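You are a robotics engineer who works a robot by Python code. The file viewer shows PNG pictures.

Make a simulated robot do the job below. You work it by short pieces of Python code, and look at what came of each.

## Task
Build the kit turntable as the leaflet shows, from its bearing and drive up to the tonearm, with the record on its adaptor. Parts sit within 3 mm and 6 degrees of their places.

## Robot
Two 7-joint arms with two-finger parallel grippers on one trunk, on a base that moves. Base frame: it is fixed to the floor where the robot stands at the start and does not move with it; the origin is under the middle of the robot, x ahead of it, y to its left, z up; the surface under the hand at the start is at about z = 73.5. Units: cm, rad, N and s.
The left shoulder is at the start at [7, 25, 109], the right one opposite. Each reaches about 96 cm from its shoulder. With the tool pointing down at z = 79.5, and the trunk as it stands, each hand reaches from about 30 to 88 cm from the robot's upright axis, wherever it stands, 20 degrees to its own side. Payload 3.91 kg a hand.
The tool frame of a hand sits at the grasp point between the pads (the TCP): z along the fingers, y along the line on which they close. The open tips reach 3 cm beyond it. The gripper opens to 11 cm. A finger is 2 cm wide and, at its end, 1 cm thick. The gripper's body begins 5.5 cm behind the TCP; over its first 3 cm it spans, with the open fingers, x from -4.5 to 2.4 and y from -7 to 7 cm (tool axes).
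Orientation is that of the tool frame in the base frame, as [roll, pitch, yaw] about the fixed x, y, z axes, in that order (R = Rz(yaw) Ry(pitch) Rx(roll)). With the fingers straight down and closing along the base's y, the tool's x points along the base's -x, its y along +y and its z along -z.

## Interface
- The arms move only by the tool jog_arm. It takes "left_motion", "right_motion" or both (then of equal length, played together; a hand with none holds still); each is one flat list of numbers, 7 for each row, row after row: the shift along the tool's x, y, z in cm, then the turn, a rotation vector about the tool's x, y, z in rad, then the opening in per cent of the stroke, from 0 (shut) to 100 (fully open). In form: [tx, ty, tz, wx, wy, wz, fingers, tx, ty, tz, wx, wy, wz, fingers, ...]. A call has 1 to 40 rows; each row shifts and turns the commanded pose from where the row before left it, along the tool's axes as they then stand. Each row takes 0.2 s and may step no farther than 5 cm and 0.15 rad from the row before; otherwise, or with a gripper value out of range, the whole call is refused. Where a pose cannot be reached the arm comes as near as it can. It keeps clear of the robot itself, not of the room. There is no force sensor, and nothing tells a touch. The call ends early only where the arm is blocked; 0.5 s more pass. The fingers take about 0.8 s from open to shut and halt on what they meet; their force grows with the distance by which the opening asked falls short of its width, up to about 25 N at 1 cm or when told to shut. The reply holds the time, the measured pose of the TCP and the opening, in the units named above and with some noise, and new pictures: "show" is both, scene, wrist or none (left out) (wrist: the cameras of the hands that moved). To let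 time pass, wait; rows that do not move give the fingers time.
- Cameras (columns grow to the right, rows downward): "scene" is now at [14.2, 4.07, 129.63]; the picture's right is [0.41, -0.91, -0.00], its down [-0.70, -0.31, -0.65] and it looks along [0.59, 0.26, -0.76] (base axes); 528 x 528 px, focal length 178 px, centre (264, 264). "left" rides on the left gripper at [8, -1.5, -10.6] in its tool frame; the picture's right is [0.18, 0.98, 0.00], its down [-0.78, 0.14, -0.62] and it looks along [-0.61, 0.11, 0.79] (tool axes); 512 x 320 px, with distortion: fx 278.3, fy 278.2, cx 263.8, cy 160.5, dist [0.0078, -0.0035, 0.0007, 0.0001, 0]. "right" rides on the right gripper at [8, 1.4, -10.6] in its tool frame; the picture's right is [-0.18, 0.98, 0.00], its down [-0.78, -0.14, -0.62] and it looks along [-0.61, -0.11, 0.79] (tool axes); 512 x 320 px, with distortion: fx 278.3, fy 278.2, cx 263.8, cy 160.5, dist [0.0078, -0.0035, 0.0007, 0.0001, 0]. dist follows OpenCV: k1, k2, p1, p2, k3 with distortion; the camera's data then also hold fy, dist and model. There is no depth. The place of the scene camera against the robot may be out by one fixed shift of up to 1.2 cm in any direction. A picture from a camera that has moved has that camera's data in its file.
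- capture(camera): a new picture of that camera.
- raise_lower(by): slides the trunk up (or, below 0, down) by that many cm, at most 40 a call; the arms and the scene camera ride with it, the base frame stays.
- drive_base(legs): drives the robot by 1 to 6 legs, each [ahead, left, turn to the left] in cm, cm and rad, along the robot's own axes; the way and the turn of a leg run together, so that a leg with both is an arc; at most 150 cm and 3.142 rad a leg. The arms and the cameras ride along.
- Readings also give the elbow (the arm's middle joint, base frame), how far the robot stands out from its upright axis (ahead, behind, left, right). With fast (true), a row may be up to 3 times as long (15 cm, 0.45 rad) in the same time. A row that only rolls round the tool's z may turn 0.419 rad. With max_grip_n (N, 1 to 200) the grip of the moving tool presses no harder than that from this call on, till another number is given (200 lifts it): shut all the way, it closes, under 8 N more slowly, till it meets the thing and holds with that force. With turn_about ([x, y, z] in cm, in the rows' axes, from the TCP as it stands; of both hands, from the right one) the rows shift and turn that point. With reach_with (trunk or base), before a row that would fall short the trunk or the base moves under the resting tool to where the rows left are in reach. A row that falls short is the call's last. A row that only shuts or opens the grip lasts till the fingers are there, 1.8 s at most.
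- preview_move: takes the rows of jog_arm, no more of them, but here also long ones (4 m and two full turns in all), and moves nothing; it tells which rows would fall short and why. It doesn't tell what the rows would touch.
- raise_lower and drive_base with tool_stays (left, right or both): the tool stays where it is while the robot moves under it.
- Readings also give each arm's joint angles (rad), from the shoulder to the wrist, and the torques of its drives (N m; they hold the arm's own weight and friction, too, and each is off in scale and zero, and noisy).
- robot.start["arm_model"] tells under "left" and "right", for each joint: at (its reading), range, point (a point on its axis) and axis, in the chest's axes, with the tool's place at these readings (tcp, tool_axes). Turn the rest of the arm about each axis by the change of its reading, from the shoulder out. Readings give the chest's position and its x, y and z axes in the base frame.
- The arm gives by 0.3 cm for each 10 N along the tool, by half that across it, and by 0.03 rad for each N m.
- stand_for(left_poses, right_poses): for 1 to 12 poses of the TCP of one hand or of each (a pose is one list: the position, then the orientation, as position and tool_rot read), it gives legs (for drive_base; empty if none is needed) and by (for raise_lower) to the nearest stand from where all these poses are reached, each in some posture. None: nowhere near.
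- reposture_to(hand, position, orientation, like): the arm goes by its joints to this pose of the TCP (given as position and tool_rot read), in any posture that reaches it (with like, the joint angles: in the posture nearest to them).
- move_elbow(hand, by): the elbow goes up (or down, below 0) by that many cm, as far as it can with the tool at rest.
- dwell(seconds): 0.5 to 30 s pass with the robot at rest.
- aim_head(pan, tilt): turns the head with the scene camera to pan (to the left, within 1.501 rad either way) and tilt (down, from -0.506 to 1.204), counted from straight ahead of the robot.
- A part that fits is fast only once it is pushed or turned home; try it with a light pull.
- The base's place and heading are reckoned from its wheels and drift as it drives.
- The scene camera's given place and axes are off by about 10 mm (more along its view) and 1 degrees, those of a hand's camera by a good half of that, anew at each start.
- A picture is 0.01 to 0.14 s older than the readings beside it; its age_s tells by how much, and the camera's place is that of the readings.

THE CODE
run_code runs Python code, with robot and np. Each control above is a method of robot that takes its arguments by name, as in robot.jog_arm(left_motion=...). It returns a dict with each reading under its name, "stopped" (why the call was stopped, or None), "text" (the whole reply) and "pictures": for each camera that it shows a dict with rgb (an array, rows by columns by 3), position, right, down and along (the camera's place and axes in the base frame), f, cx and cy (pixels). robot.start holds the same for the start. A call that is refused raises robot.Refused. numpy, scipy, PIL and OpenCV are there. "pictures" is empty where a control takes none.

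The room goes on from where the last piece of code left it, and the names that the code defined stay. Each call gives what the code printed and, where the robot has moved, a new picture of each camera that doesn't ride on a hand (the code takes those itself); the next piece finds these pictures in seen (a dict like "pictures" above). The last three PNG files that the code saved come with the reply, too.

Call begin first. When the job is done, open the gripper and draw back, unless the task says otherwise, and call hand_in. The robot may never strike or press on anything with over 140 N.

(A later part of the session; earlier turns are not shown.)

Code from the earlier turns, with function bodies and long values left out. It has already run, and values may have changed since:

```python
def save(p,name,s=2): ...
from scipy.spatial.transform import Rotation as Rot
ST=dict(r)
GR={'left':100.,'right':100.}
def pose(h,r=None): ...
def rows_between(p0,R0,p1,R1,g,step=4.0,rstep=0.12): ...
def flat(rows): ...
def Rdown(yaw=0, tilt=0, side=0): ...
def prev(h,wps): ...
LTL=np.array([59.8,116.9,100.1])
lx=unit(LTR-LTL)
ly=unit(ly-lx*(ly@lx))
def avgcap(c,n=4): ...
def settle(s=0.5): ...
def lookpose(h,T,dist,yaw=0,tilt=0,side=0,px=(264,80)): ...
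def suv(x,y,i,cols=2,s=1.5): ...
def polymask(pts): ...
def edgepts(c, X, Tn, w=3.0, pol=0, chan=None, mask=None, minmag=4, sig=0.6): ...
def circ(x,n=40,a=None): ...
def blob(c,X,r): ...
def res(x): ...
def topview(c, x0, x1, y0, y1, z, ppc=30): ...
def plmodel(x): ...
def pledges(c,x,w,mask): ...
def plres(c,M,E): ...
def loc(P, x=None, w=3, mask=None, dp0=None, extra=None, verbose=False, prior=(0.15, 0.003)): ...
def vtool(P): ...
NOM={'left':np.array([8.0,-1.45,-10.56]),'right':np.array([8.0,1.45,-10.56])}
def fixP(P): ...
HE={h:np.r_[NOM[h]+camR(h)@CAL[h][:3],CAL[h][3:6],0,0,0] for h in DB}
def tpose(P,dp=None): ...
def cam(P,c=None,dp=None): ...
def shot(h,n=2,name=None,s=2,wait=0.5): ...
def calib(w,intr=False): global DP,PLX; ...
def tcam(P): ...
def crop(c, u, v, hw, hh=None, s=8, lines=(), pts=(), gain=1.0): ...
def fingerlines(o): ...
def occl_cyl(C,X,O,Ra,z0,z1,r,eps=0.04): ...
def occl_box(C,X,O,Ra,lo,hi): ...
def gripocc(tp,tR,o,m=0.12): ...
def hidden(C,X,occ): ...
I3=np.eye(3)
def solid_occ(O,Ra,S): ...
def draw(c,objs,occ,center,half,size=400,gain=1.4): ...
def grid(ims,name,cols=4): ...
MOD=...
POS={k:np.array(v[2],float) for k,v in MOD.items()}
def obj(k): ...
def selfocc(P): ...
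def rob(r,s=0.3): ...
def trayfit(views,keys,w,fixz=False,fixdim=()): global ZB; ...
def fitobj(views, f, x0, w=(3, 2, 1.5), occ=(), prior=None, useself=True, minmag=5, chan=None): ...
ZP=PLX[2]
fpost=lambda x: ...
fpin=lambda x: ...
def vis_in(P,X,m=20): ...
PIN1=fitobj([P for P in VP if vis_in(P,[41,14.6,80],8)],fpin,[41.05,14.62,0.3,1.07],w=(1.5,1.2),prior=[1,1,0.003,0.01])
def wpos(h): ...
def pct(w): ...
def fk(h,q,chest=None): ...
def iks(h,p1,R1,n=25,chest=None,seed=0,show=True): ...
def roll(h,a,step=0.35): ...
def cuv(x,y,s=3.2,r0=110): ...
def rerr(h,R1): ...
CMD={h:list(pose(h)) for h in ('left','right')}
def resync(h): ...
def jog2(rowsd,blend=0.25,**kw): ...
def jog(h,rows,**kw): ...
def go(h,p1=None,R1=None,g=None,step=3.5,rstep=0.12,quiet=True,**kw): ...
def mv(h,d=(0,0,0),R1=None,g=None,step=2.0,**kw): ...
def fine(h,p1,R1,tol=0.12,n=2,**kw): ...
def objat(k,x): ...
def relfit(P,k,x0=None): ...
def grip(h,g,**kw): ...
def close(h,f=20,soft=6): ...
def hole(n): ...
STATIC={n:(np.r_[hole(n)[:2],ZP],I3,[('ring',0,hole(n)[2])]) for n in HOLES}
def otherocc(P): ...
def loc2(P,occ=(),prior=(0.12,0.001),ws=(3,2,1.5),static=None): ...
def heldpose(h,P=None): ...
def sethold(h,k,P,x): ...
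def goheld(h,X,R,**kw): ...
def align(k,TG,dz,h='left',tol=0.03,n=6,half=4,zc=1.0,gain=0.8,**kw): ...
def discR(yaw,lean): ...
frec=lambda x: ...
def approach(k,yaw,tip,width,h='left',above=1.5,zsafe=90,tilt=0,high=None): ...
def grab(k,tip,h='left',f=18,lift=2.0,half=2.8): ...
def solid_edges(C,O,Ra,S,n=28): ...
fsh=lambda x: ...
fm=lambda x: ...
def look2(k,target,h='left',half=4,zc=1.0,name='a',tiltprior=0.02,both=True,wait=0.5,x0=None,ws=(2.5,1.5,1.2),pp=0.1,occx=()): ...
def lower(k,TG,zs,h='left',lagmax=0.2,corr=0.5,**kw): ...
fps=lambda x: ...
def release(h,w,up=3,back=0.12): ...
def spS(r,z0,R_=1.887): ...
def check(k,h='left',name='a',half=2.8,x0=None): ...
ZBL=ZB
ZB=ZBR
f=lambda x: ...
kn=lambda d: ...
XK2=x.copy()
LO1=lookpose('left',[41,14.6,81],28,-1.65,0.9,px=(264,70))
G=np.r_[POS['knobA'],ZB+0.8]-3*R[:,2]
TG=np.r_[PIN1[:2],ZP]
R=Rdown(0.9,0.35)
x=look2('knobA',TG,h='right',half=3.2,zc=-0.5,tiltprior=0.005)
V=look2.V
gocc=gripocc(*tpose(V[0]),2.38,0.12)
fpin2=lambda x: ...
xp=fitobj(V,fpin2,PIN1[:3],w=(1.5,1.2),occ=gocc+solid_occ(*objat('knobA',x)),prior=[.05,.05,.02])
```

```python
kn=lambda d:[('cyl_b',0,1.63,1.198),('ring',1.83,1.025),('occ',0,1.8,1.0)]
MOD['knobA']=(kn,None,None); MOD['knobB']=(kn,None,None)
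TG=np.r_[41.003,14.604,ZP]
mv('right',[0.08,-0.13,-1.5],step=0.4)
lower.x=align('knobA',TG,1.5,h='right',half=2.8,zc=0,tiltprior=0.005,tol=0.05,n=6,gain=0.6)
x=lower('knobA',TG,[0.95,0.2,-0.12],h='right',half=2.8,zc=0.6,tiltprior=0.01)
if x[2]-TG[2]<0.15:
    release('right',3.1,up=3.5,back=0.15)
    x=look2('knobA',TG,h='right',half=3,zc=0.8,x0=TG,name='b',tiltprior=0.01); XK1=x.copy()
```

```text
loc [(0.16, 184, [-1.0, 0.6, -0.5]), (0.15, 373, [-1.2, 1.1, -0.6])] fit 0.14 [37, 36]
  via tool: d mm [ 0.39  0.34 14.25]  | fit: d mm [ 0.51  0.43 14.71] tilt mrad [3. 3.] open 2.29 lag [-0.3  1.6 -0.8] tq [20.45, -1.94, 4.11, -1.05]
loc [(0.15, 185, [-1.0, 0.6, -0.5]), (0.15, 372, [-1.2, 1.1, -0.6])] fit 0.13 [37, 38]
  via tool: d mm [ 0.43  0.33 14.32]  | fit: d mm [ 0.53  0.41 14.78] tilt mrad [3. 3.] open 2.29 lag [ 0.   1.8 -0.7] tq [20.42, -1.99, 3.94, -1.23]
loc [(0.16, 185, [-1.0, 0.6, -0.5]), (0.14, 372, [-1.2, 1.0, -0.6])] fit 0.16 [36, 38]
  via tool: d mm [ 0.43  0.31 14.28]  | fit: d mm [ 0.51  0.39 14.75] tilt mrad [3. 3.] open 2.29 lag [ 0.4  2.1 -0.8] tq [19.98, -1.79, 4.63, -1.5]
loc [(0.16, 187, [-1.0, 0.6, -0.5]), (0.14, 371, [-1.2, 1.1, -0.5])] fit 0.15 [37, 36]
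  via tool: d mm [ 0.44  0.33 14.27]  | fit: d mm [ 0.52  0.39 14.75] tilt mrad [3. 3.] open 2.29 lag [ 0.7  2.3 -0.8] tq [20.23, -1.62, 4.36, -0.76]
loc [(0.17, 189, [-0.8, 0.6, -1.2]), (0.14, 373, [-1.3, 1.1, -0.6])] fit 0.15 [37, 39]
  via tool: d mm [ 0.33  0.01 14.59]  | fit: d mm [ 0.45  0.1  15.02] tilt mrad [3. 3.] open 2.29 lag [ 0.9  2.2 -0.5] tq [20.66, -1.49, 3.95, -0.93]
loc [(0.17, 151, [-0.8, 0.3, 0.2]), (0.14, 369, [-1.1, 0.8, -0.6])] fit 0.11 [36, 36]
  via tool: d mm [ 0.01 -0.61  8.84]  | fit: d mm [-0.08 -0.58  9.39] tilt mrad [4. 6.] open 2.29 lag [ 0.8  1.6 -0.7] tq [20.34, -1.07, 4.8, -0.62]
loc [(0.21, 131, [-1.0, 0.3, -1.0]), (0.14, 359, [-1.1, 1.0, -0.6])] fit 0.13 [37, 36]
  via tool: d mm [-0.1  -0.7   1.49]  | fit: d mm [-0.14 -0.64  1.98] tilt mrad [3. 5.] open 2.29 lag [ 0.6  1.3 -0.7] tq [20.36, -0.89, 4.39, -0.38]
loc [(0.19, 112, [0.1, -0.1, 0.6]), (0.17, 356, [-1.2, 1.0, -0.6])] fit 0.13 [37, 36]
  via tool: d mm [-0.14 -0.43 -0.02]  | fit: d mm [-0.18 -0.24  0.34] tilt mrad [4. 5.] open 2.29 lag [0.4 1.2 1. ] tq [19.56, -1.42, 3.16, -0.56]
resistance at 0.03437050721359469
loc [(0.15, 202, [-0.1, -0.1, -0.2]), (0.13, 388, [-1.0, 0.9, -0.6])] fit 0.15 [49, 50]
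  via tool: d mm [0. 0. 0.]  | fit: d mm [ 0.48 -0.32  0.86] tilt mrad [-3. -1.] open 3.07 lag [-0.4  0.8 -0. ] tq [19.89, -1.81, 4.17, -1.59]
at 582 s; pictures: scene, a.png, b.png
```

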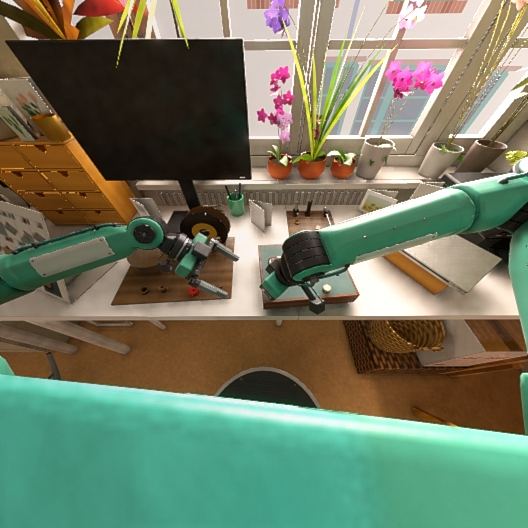

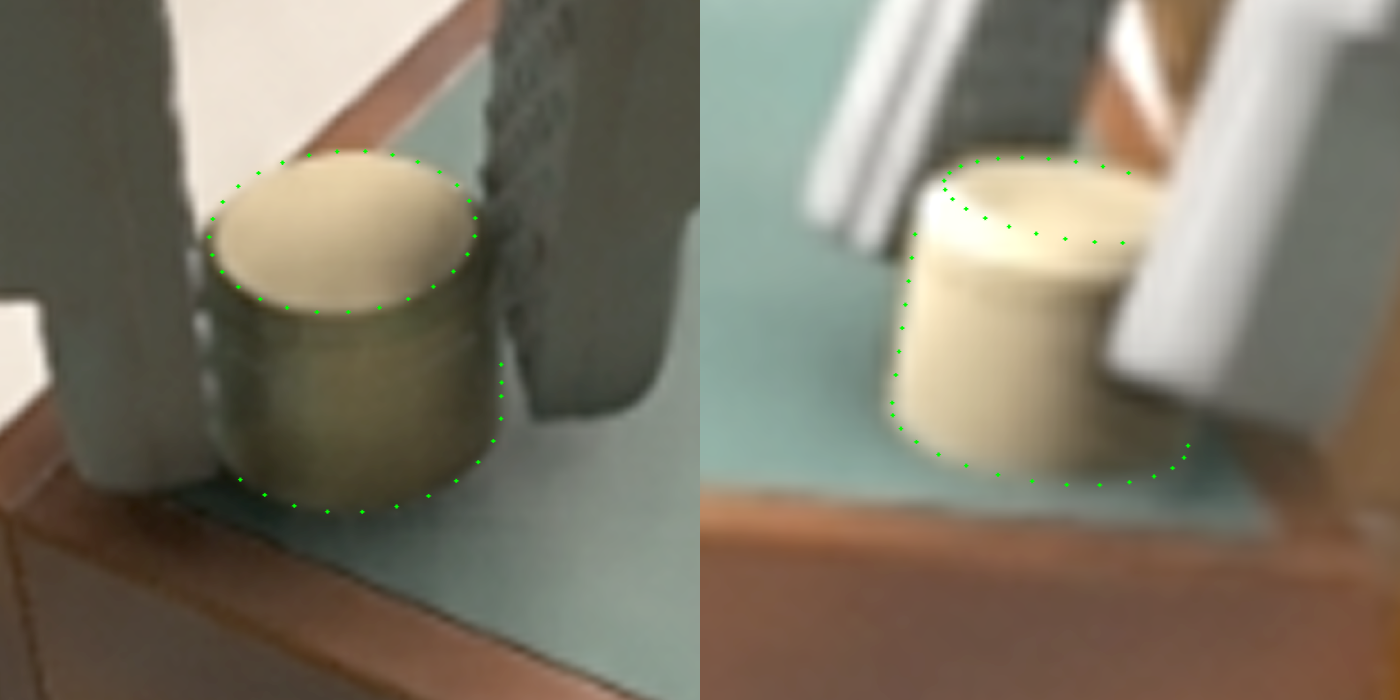

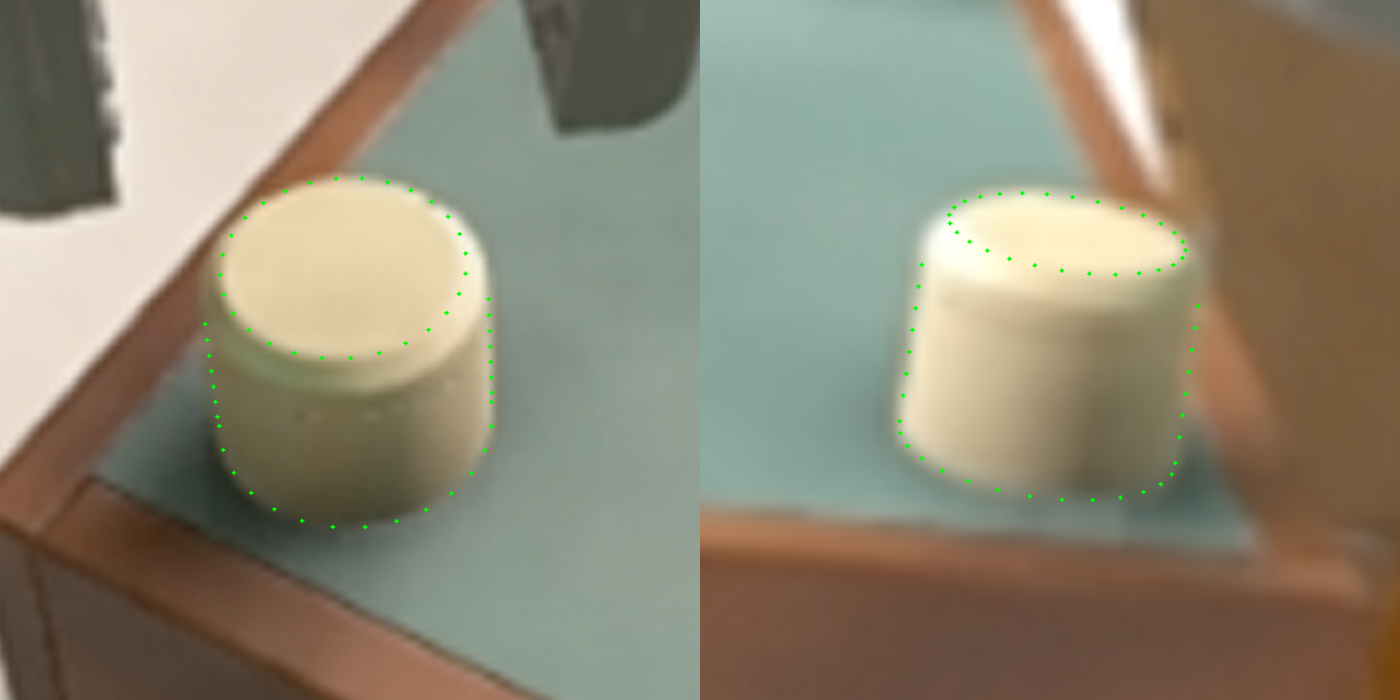

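```python
del STATIC['pin1']; STATIC['knobA']=objat('knobA',XK1[:3])
mv('right',[0,0,8]); go('right',[48,-2,100],Rdown(0.9,0),g=100)
go('left',[44,32,100],Rdown(-1.65,0.3)); go('left',[46,28,102],Rdown(-1.9,0))
PC=np.array([57.24,61.06])
def twoposes(C,phi,ztip,rad=8.3,tilt=0.04):
    # right hand at angle phi from the centre, left opposite; cameras outside
    out={}
    for h,a in (('right',phi),('left',phi+np.pi)):
        R=Rdown(a+np.pi,tilt); tip=np.r_[np.array(C[:2])+rad*np.array([np.cos(a),np.sin(a)]),ztip]
        out[h]=(tip-3*R[:,2],R)
    return out
def segdist(A,B,X):
    t=np.clip((X-A)@(B-A)/np.sum((B-A)**2),0,1); return np.linalg.norm(A+t[:,None]*(B-A)-X,axis=1).min()
LEAF=np.array([LTL+lx*a+ly*b for a in np.linspace(0,40,21) for b in np.linspace(0,30,16)])
def clear(h,q=None):
    p,R,pts,ax=fk(h,ST[h+'_joint angles'] if q is None else q)
    return min(segdist(pts[3],pts[4],LEAF),segdist(pts[4],pts[5],LEAF)),segdist(pts[1],pts[3],LEAF)
ST0=dict(ST)
for bx,by,hd,zc in [(0,22,0.3,115),(-2,20,0.35,118)]:
    ST=dict(ST0); ST['chest position']=[bx+0.4,by,zc]; ST['chest axes']=Rot.from_euler('z',hd).as_matrix().T
    for C,phi,zt in [(PC,-2.1,76.4),([52.5,8],-1.75,81.3)]:
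        tw=twoposes(C,phi,zt)
        for h in tw:
            qs=iks(h,*tw[h],n=4,show=False)
            for q in qs[:2]: print((bx,by,hd),C[1],h,q.round(2),'elbow',fk(h,q)[2][3].round(0),'clear',np.round(clear(h,q),1))
ST=ST0
```

```text
(0, 22, 0.3) 61.06 right [ 1.36 -0.1  -1.74  1.1  -1.71  1.32 -2.65] elbow [ 49.  17. 107.] clear [25.1 61.3]
(0, 22, 0.3) 61.06 left [ 1.32  0.54 -1.58  1.08  1.49 -1.36 -1.86] elbow [ 26.  76. 107.] clear [ 6.1 24. ]
(0, 22, 0.3) 61.06 left [ 1.36  0.54 -1.65  1.08 -1.6   1.33  1.28] elbow [ 27.  76. 108.] clear [ 6.1 24.3]
(0, 22, 0.3) 8 right [ 0.55  1.26 -0.78  2.2  -1.89  1.53  2.87] elbow [ 33. -34. 104.] clear [79.2 87.4]
(0, 22, 0.3) 8 left [ 1.38 -0.18 -1.67  1.29  1.44 -1.42 -0.56] elbow [ 39.  50. 108.] clear [31. 31.]
(0, 22, 0.3) 8 left [ 1.38 -0.18 -1.67  1.29 -1.71  1.43  2.58] elbow [ 39.  50. 108.] clear [31. 31.]
(-2, 20, 0.35) 61.06 right [ 1.31 -0.11 -1.73  0.96 -1.73  1.29 -2.71] elbow [ 47.  18. 108.] clear [25.1 60.9]
(-2, 20, 0.35) 61.06 left [ 1.27  0.37 -1.52  0.79  1.46 -1.35 -2.03] elbow [ 26.  70. 107.] clear [ 8.2 26.1]
(-2, 20, 0.35) 61.06 left [ 1.31  0.37 -1.61  0.79 -1.61  1.32  1.12] elbow [ 26.  70. 108.] clear [ 8.2 26.3]
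(-2, 20, 0.35) 8 right [ 0.44  1.22 -0.72  2.14 -1.96  1.5   2.87] elbow [ 33. -34. 105.] clear [79.2 89.5]
(-2, 20, 0.35) 8 left [ 1.31 -0.22 -1.65  1.17  1.37 -1.42 -0.69] elbow [ 35.  48. 108.] clear [34.5 34.5]
(-2, 20, 0.35) 8 left [ 1.31 -0.22 -1.65  1.17 -1.77  1.42  2.46] elbow [ 35.  48. 108.] clear [34.5 34.5]
at 588 s; pictures: scene
```

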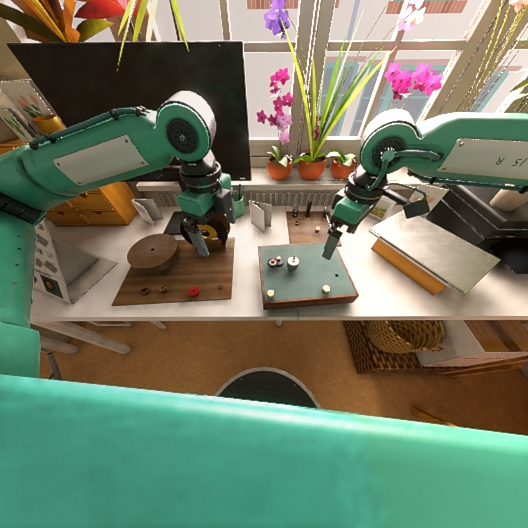

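```python
TC=[np.eye(3),np.zeros(3)]   # reading -> my frame
RAW=dict(ST)
def upd(r):
    global ST,RAW
    if 'left_position' in r:
        RAW=dict(r); r=dict(r); Q,t=TC
        for h in('left','right'):
            r[h+'_position']=Q@np.array(r[h+'_position'])+t; r[h+'_elbow']=Q@np.array(r[h+'_elbow'])+t
            r[h+'_tool_rot']=Rot.from_matrix(Q@Rot.from_euler('xyz',r[h+'_tool_rot']).as_matrix()).as_euler('xyz')
        r['chest position']=Q@np.array(r['chest position'])+t; r['chest axes']=np.array(r['chest axes'])@Q.T
        ST=r
    return r
def rawcap(c):
    p=dict(robot.capture(camera=c)['pictures'][c]); Q,t=TC
    p['position']=Q@p['position']+t
    for k in('right','down','along'): p[k]=Q@p[k]
    return p
def avgcap(c,n=4):
    ps=[rawcap(c) for i in range(n)]
    p=dict(ps[-1]); p['rgb']=np.clip(np.mean([q['rgb'].astype(float) for q in ps],0)+0.5,0,255).astype(np.uint8)
    for k in ['position','right','down','along']: p[k]=np.mean([q[k] for q in ps],0)
    return p
def wpos(h):
    p,R=pose(h); c=rawcap(h); return 0.5*(p+c['position']-R@NOM[h]),R
print(ST['left_elbow'],ST['right_elbow'],ST['robot x, y, heading'])
r=upd(robot.drive_base(legs=[[-2,6.6,0],[0,0,0.35]])); print(r['text']); settle()
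resync('left');resync('right')
upd(robot.aim_head(pan=0.1,tilt=0.9));
```

```text
[38.34, 63.16, 112.52] [35.99, -37.0, 120.34] [-0.14, 13.44, -0.0]
t: 590.0
left_position: [35.7, 49.88, 102.09]
left_tool_rot: [-3.141, -0.002, 1.607]
left_opening: 10.99
left_joint angles: [1.651, 0.717, -1.316, 2.112, 1.784, -1.803, -0.471]
left_joint torques: [21.73, -0.42, 8.73, -1.37, 0.13, -0.16, 0.05]
left_elbow: [16.38, 80.15, 112.47]
right_position: [48.38, 22.77, 100.03]
right_tool_rot: [3.138, 0.001, -1.88]
right_opening: 10.99
right_joint angles: [1.951, 0.735, -1.737, 2.068, -1.281, 1.517, -2.74]
right_joint torques: [19.8, -3.8, 5.46, -4.13, -0.2, -0.24, -0.1]
right_elbow: [49.48, -14.22, 120.62]
trunk travel left (down, up): [-52.8, 41.2]
robot x, y, heading: [-2.08, 20.36, 0.36]
stands out: [54.1, 29.0, 57.4, 57.8]
chest position: [-1.47, 20.17, 109.43]
chest axes: [[0.9356, 0.3531, -0.0038], [-0.3531, 0.9356, 0.0006], [0.0037, 0.0007, 1.0]]
head pan, tilt: [0.099, 0.902]
at 592 s; pictures: scene
```

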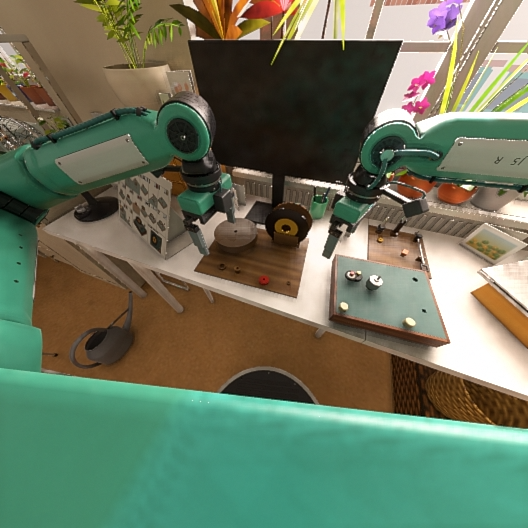

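```python
def relocate(Ps,apply=True):
    D=[]
    for P in Ps:
        P.pop('dp',None); loc2(P,prior=(0.8,0.012),ws=(9,6,4,2.5,1.5)); print('  dp',(P['dp']*[10,10,10,1e3,1e3,1e3]).round(1),round(P['res'],2),P['n']); D.append(P['dp'])
    D=np.array(D); yaw=D[:,5].mean(); Q=Rot.from_euler('z',yaw).as_matrix()
    t=np.mean([P['tp']+P['dp'][:3]-Q@P['tp'] for P in Ps],0); t[2]=0
    print('yaw mrad %.1f'%(yaw*1e3),'shift at hands',(D[:,:3].mean(0)*10).round(1))
    if apply:
        TC[0],TC[1]=Q@TC[0],Q@TC[1]+t; upd(RAW)
        for h in CMD: CMD[h]=[Q@CMD[h][0]+t,Q@CMD[h][1]]
Ps=[]
for d,yaw in [(30,0.4),(28,-0.3),(29,0.0)]:
    go('right',*lookpose('right',[54,4,79.6],d,yaw,-0.05)); Ps.append(shot('right',2))
relocate(Ps)
grid([draw(cam(P),list(STATIC.values()),selfocc(P),[52.5,8,81],10,550) for P in Ps],'a',3)
```

```text
dp [-0.6 -3.5 -0.8 -0.2  3.9 -3.3] 0.1 224
  dp [-1.1 -3.3  0.3  1.5  2.7 -4.8] 0.1 298
  dp [-0.7 -3.3 -0.1 -0.1 -0.1 -5.7] 0.08 259
yaw mrad -4.6 shift at hands [-0.8 -3.4 -0.2]
at 598 s; pictures: scene, a.png
```

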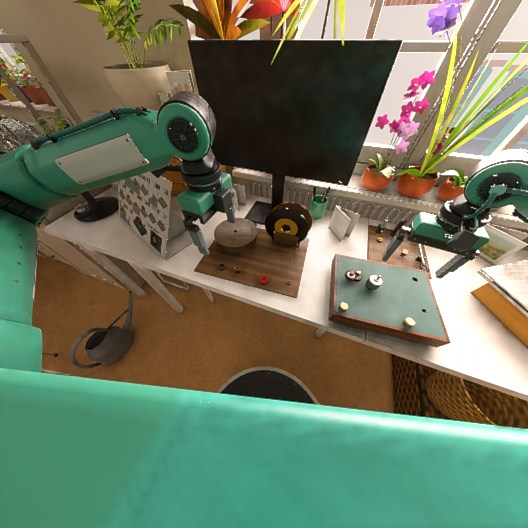

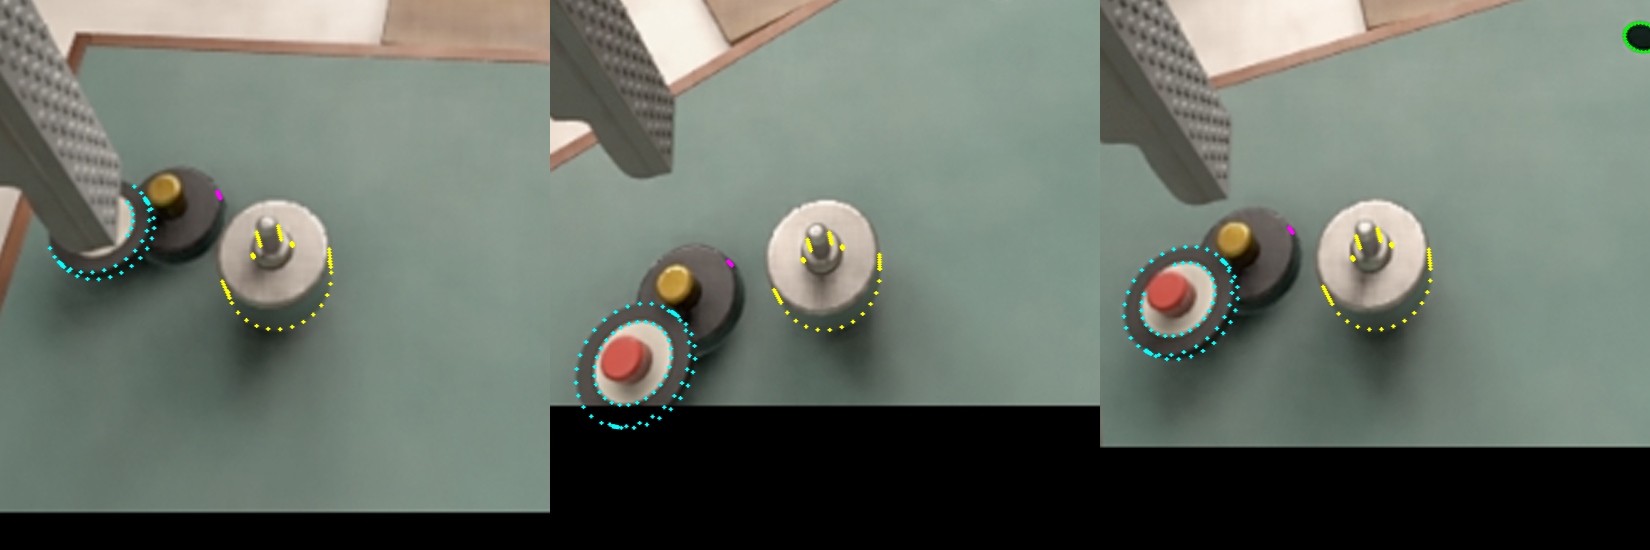

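```python
ZB=ZBL; PHI=-2.65
TW=twoposes(PC,PHI,76.75,rad=8.9)
for h in TW: print(h,TW[h][0],Rot.from_matrix(TW[h][1]).as_euler('xyz'))
prev('left',[([50,56,104],Rdown(-2.2)),(TW['left'][0]+[0,0,20],TW['left'][1]),TW['left']])
go('left',[50,56,104],Rdown(-2.2)); print(clear('left'),ST['left_elbow'])
go('left',TW['left'][0]+[0,0,22],TW['left'][1]); print(clear('left'),ST['left_elbow'],ST['left_joint angles'])
PL1=shot('left',2,'a')
go('right',[50,20,100],Rdown(0.3))
prev('right',[([47,45,98],Rdown(0.5)),(TW['right'][0]+[0,0,15],TW['right'][1]),TW['right']])
```

```text
right [49.288 56.802 79.748] [-3.142  0.04  -2.65 ]
left [65.192 65.318 79.748] [3.142 0.04  0.492]
every row is in reach
(np.float64(26.420836496765027), np.float64(33.242790318249476)) [ 20.284  77.178 115.05 ]
(np.float64(20.749461562890815), np.float64(27.61764971609672)) [ 29.071  67.778 114.36 ] [1.696, 0.278, -1.47, 0.738, 1.576, -1.782, -2.536]
every row is in reach
at 604 s; pictures: scene, a.png
```

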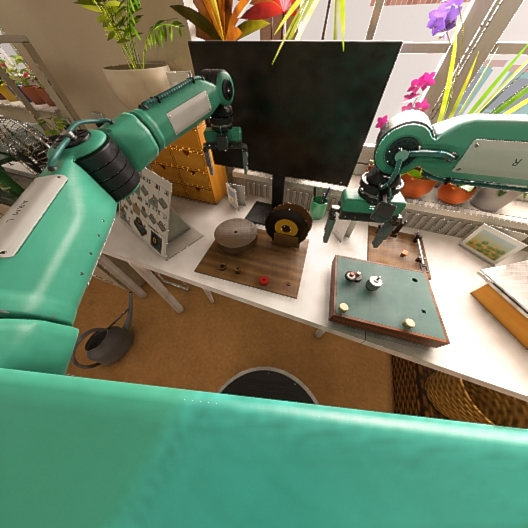

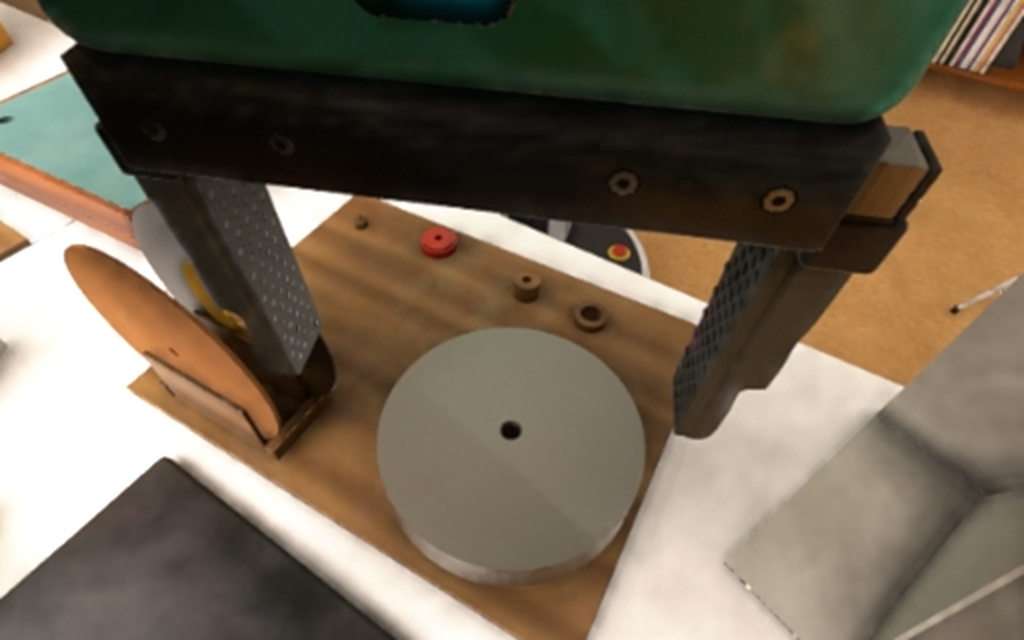

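```python
go('right',[47,45,98],Rdown(0.5)); go('right',TW['right'][0]+[0,0,17],TW['right'][1]); PR1=shot('right',2)
def go2(tg,step=2.0,rstep=0.08,g=None,**kw):
    rows={}
    n=1
    for h,(p1,R1) in tg.items(): n=max(n,len(rows_between(*CMD[h],p1,R1,0,step,rstep)))
    for h,(p1,R1) in tg.items():
        p,R=CMD[h]; w=Rot.from_matrix(R.T@R1).as_rotvec(); dR=Rot.from_rotvec(w/n).as_matrix(); rr=[]; R=R.copy()
        for i in range(n): rr.append(list(R.T@(p1-p)/n)+list(w/n)+[GR[h] if g is None else g]); R=R@dR
        rows[h]=rr
    for i in range(0,n,40):
        r=jog2({h:rows[h][i:i+40] for h in rows},**kw)
        if r['bad']: raise RuntimeError('short')
    return r
def up(tw,dz): return {h:(tw[h][0]+[0,0,dz],tw[h][1]) for h in tw}
go2(up(TW,14)); print(clear('left'),ST['left_elbow']); PL2=shot('left',2); PR2=shot('right',2,wait=0)
go2(up(TW,7)); print(clear('left'),ST['left_elbow'],ST['chest position']); PL3=shot('left',2); PR3=shot('right',2,wait=0)
def plS(r,z0,z1,rh): return [('occ',z0,z1,r),('ring',z1,r,90),('ring',z0,r,90),('ring',z1,rh)]
fpl=lambda x:(np.r_[x[:2],0],I3,plS(*x[2:]))
X0=np.r_[PC,9.03,75.58,78.97,0.71]
for V in ([PL1,PL2,PL3],[PR1,PR2,PR3],[PL1,PL2,PL3,PR1,PR2,PR3]):
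    x=fitobj(V,fpl,X0,w=(4,2.5,1.5),prior=[.5,.5,.1,.1,.03,.1]); print(x,fitobj.info)
grid([draw(cam(P),[fpl(x)],selfocc(P),np.r_[PC,78],11,530) for P in (PL1,PL2,PL3,PR1,PR2,PR3)],'a',3)
```

```text
(np.float64(15.399878474280872), np.float64(25.2775215857233)) [ 28.686  68.929 110.1  ]
(np.float64(11.798245723244909), np.float64(23.99197176553933)) [ 28.198  69.332 106.77 ] [ -1.418  20.348 109.44 ]
[57.255 60.973  9.    75.661 79.062  0.694] {'med': 0.2363445169392756, 'n': [138, 129, 85], 'sd': array([0.015, 0.011, 0.01 , 0.05 , 0.025, 0.007])}
[57.16  60.865  9.029 75.573 78.944  0.71 ] {'med': 0.27225711444242306, 'n': [117, 111, 71], 'sd': array([0.019, 0.01 , 0.011, 0.09 , 0.026, 0.008])}
[57.181 60.897  9.048 75.536 78.906  0.708] {'med': 0.26998761475632443, 'n': [138, 130, 72, 117, 109, 71], 'sd': array([0.005, 0.004, 0.004, 0.044, 0.007, 0.005])}
at 613 s; pictures: scene, a.png
```

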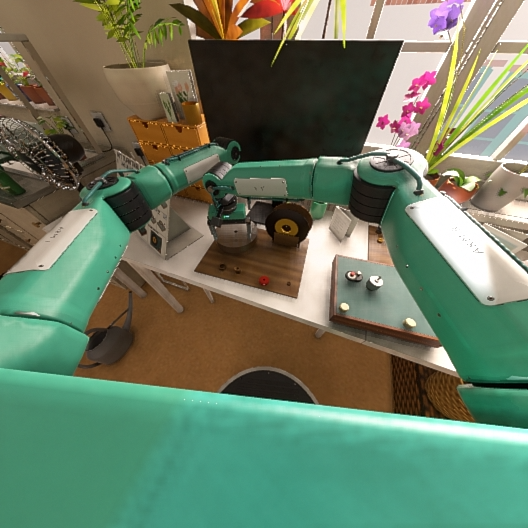

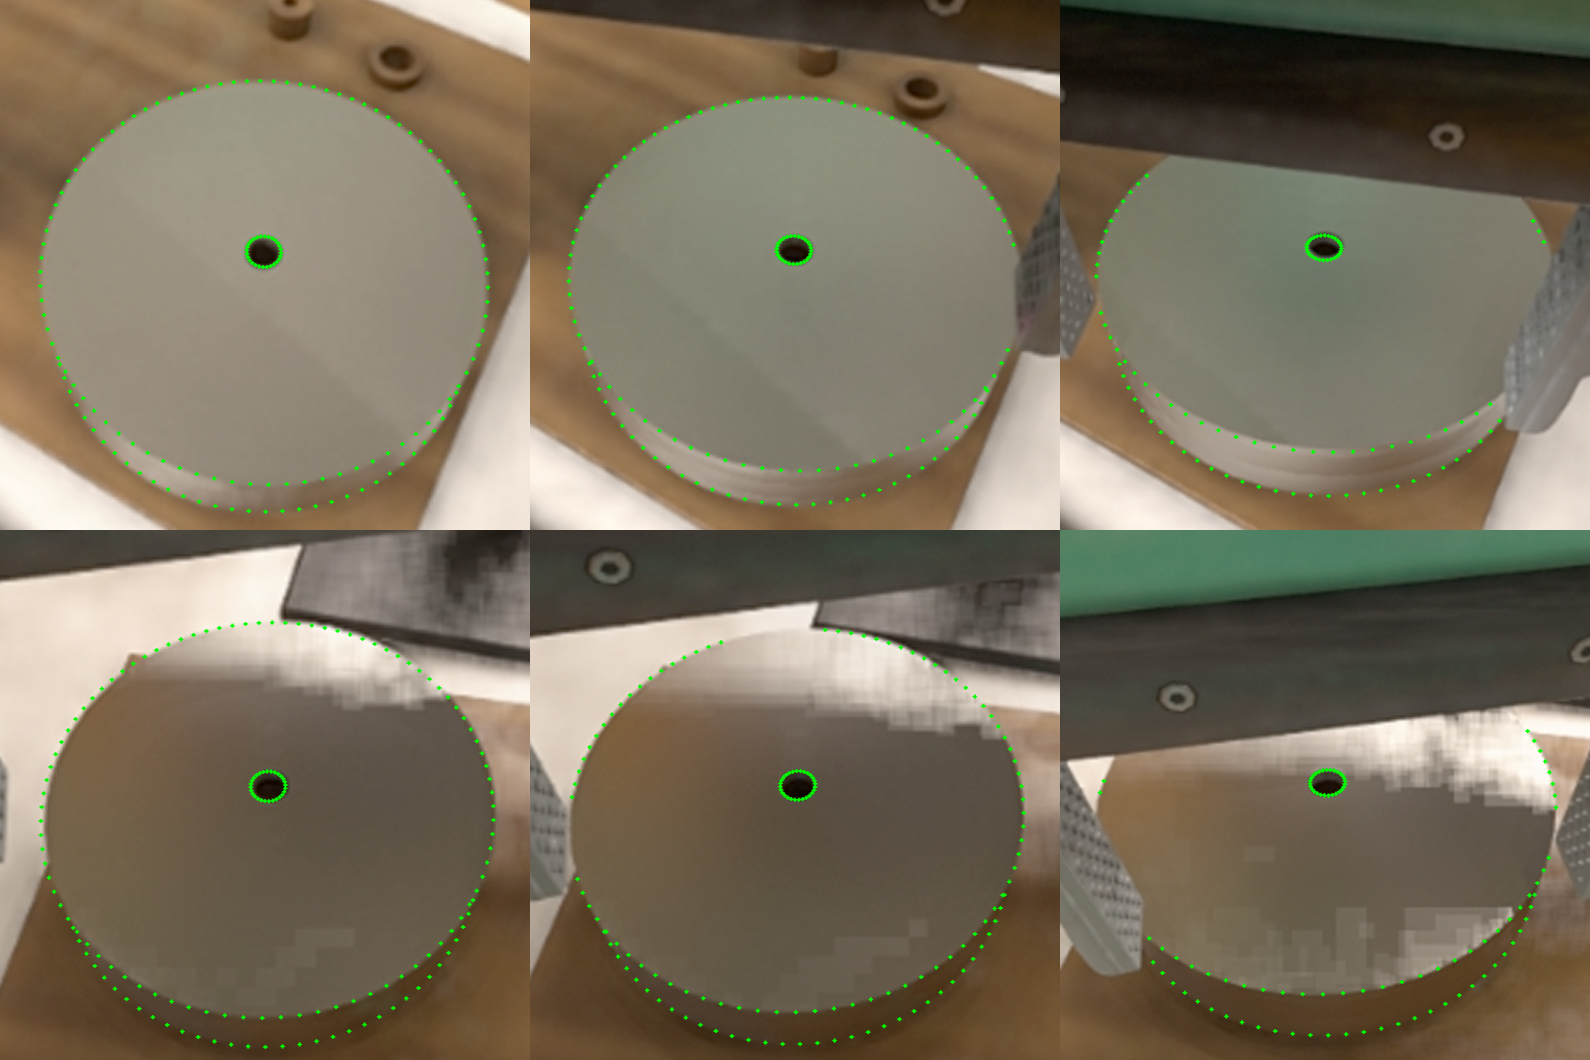

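```python
PC=np.array([57.19,60.91]); TW=twoposes(PC,PHI,76.75,rad=8.9)
go2(up(TW,3.2),step=1.2); go2(TW,step=0.8); print(clear('left'),ST['left_elbow'])
def plshots(name='a',x=None,s=1.55):
    A=shot('left',2); B=shot('right',2,wait=0); ims=[]
    for P in (A,B):
        c=cam(P); pts=[]
        if x is not None:
            X,T=solid_edges(c['position'],*x); pts=[X[~hidden(c['position'],X,solid_occ(*x)+selfocc(P))]]
        ims.append(crop(c,255.5,110,256,110,s*2,pts=pts,gain=1.3))
    save(np.vstack(ims),name+'.png',1); return A,B
PLO=lambda c,z=75.56,Ra=I3:(np.r_[c[:2],z],Ra,plS(9.02,0,3.4,0.71))
A,B=plshots(x=PLO(PC))
for h in TW: print(h,((tpose(A if h=='left' else B)[0]-TW[h][0])*10).round(1),rerr(h,TW[h][1]).round(0),ST[h+'_joint torques'])
```

```text
(np.float64(10.743599904305144), np.float64(22.816357166899547)) [ 28.861  67.839 103.19 ]
right [0.6 0.7 1.1] [-2. -2. -3.] [26.83, -1.08, 4.14, -3.31, -0.3, -0.12, -0.06]
left [-0.5 -0.5 -0.2] [-2.  1.  1.] [32.86, 0.52, 6.84, 1.26, 0.08, -0.12, -0.03]
at 616 s; pictures: scene, a.png
```

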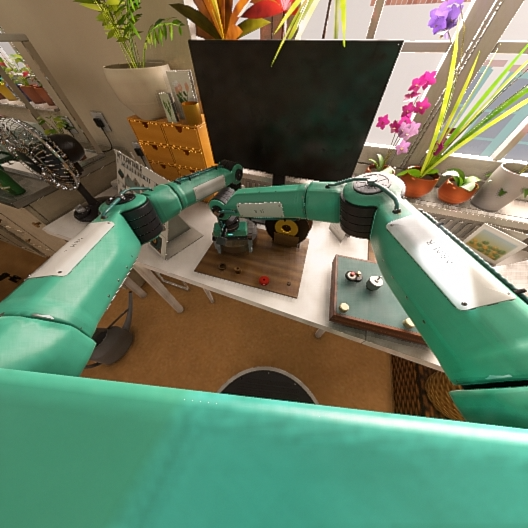

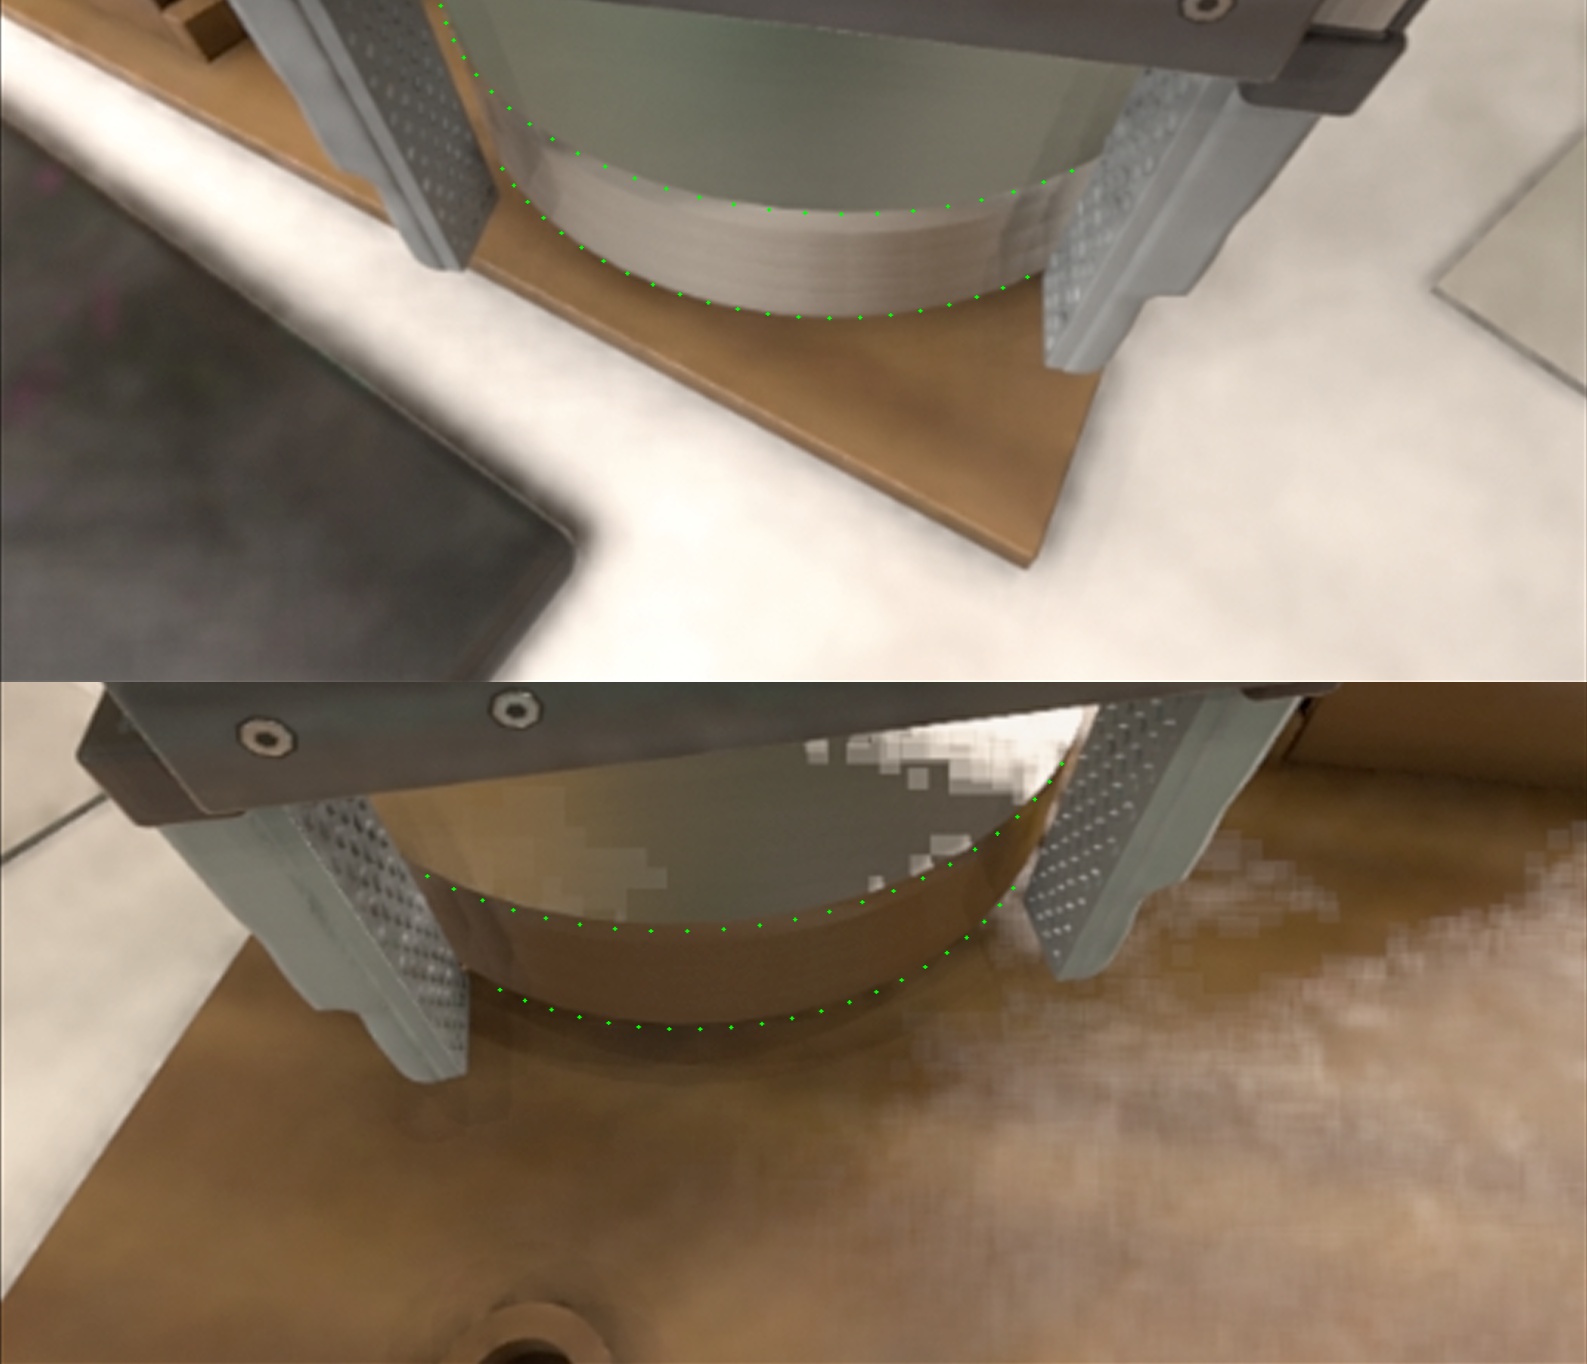

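```python
TW=twoposes(PC,PHI,76.75,rad=8.42); go2(TW,step=0.2,blend=0)
def stat2(tag=''):
    settle(); u=np.array([np.cos(PHI),np.sin(PHI),0]); s=tag
    for h,sg in(('right',1),('left',-1)):
        p,R=wpos(h); d=p-CMD[h][0]
        s+=' | %s open %.2f out %.1f tan %.1f z %.1f rot %s tq %s'%(h,ST[h+'_opening'],10*sg*d@u,10*d@np.cross([0,0,1],u),10*d[2],(1e3*Rot.from_matrix(CMD[h][1].T@R).as_rotvec()).round(0),np.round(ST[h+'_joint torques'],1))
    print(s)
stat2('open')
z7=lambda g:[[0,0,0,0,0,0,g]]
jog2({'left':z7(0),'right':z7(0)},blend=0,max_grip_n=4); stat2('4N')
jog2({'left':z7(0),'right':z7(0)},blend=0,max_grip_n=10); stat2('10N')
jog2({'left':z7(0),'right':z7(0)},blend=0,max_grip_n=20); stat2('20N')
A,B=plshots(x=PLO(PC))
```

```text
open | right open 10.99 out 1.1 tan 1.3 z -1.0 rot [ 3. -1.  3.] tq [26.6 -1.8  4.3 -3.  -0.3 -0.1  0. ] | left open 10.99 out -0.5 tan -0.7 z 0.6 rot [-1. -3.  0.] tq [32.3 -0.8  7.8  1.4  0.  -0.  -0. ]
4N | right open 9.36 out 2.1 tan -0.1 z -0.4 rot [-1.  8.  4.] tq [28.2  0.3  4.7 -5.6 -1.6 -1.1 -0.2] | left open 8.93 out 2.0 tan -1.3 z 0.5 rot [-2. 10.  5.] tq [29.8 -1.9  6.8  3.3  1.4 -1.   0.2]
10N | right open 8.54 out 4.9 tan -0.7 z -1.2 rot [-4. 15.  1.] tq [30.3  1.6  5.  -8.8 -2.8 -1.8 -0.2] | left open 8.04 out 3.4 tan -1.1 z 0.4 rot [-1. 24.  2.] tq [28.6 -2.6  6.7  4.   2.  -2.4  0.2]
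!! off by right [-0.661 -0.213 -0.048]
20N | right open 7.07 out 9.3 tan -1.7 z -1.8 rot [-2. 30. -6.] tq [ 32.3   8.    3.2 -13.4  -4.9  -2.6   0. ] | left open 6.64 out 5.8 tan -1.7 z 2.1 rot [ 2. 30. -4.] tq [24.9 -5.5  5.6  6.4  3.6 -4.3  0.1]
at 633 s; pictures: scene, a.png
```

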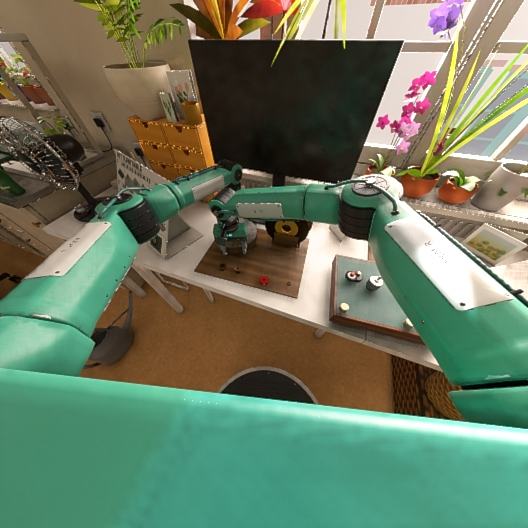

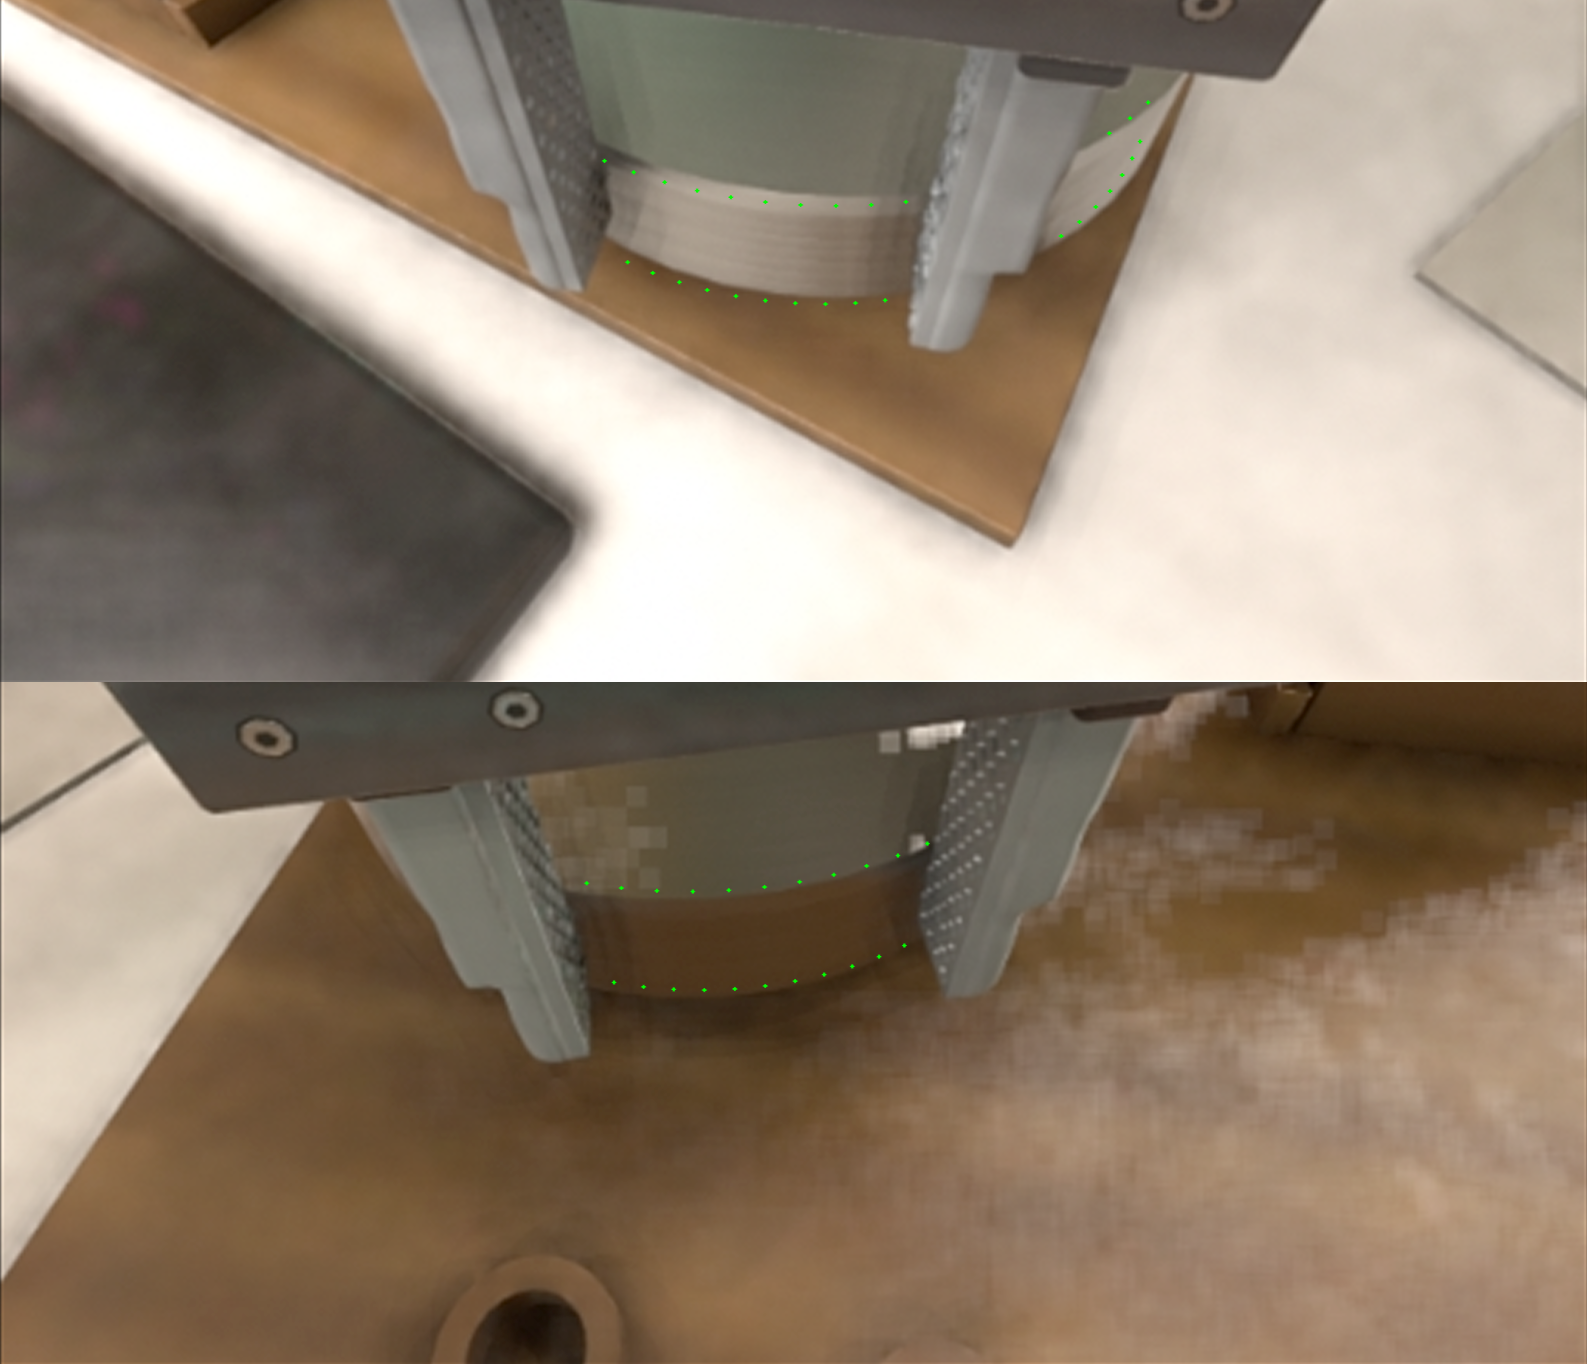

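```python
def jog2(rowsd,blend=0.25,**kw):
    r=upd(robot.jog_arm(**{h+'_motion':flat(rows) for h,rows in rowsd.items()},**kw))
    odd=[l for l in r['text'].split('\n') if not l.startswith(('left_','right_','chest','head','stands','robot x','trunk travel','t: ','at ','left joints allow','right joints allow'))]
    bad=r['stopped'] or 'short' in r['text']
    if bad or odd: print('!!',r['stopped'],odd)
    for h,rows in rowsd.items():
        p,R=CMD[h]
        for w in rows: p=p+R@np.array(w[:3]); R=R@Rot.from_rotvec(w[3:6]).as_matrix()
        GR[h]=rows[-1][6]
        pm,Rm=pose(h)
        if bad: CMD[h]=[pm,Rm]
        else:
            if np.linalg.norm(pm-p)>(0.6 if blend else 1.3): print('!! off by',h,pm-p)
            CMD[h]=[p+blend*(pm-p),Rot.from_rotvec(blend*Rot.from_matrix(Rm@R.T).as_rotvec()).as_matrix()@R]
    r['bad']=bool(bad)
    return r
def mv2(d,step=0.5,**kw): return go2({h:(CMD[h][0]+np.array(d,float),CMD[h][1]) for h in CMD},step=step,blend=0,**kw)
jog2({'left':z7(0),'right':z7(0)},blend=0,max_grip_n=7); stat2('7N')
def plfit(V,x0,w=(4,2.5,1.5),pr=(.4,.4,.3,.02,.02),occ=()):
    f=lambda x:(x[:3],Rot.from_rotvec([x[3],x[4],0]).as_matrix(),[('occ',0,3.4,9.02),('ring',3.4,9.02,150),('ring',0,9.02,150)])
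    x=fitobj(V,f,x0,w=w,prior=pr,occ=occ); return x,f(x)
A,B=plshots(name='b')
xa,ob=plfit([A,B],np.r_[PC-0.15,75.56,0,0],w=(6,4,2.5,1.5)); print(xa,fitobj.info)
mid=lambda A,B:0.5*(tpose(A)[0]+tpose(B)[0])
print('rel',xa[:3]-mid(A,B)); REL=xa[:3]-mid(A,B)
mv2([0,0,1.2],step=0.2); stat2('up')
A,B=plshots(name='b')
xa,ob=plfit([A,B],np.r_[mid(A,B)+REL,0,0]); print(xa,fitobj.info); print('rel',xa[:3]-mid(A,B))
A,B=plshots(x=ob)
```

```text
7N | right open 6.55 out 9.5 tan -2.3 z -1.9 rot [-1. 28. -8.] tq [ 34.8   9.    4.4 -14.9  -5.7  -3.1  -0.1] | left open 6.11 out 7.5 tan -1.5 z 2.1 rot [ 3. 36.  0.] tq [24.3 -4.   5.2  5.   4.  -5.   0.2]
[56.971 61.124 75.617  0.009 -0.005] {'med': 0.07669604171071981, 'n': [47, 19], 'sd': array([0.021, 0.011, 0.016, 0.003, 0.003])}
rel [-0.044  0.089 -4.141]
up | right open 6.55 out 10.3 tan -3.6 z -3.0 rot [ -1.  29. -11.] tq [ 36.2   8.7   4.9 -15.   -5.7  -3.    0.1] | left open 6.11 out 5.9 tan -1.7 z 1.5 rot [ 6. 38. -3.] tq [24.4 -4.   6.   5.9  4.1 -5.3  0. ]
[56.866 61.049 76.803  0.008 -0.004] {'med': 0.11808119709035533, 'n': [46, 13], 'sd': array([0.024, 0.01 , 0.019, 0.003, 0.003])}
rel [-0.006  0.011 -4.069]
at 652 s; pictures: scene, b.png, a.png
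```

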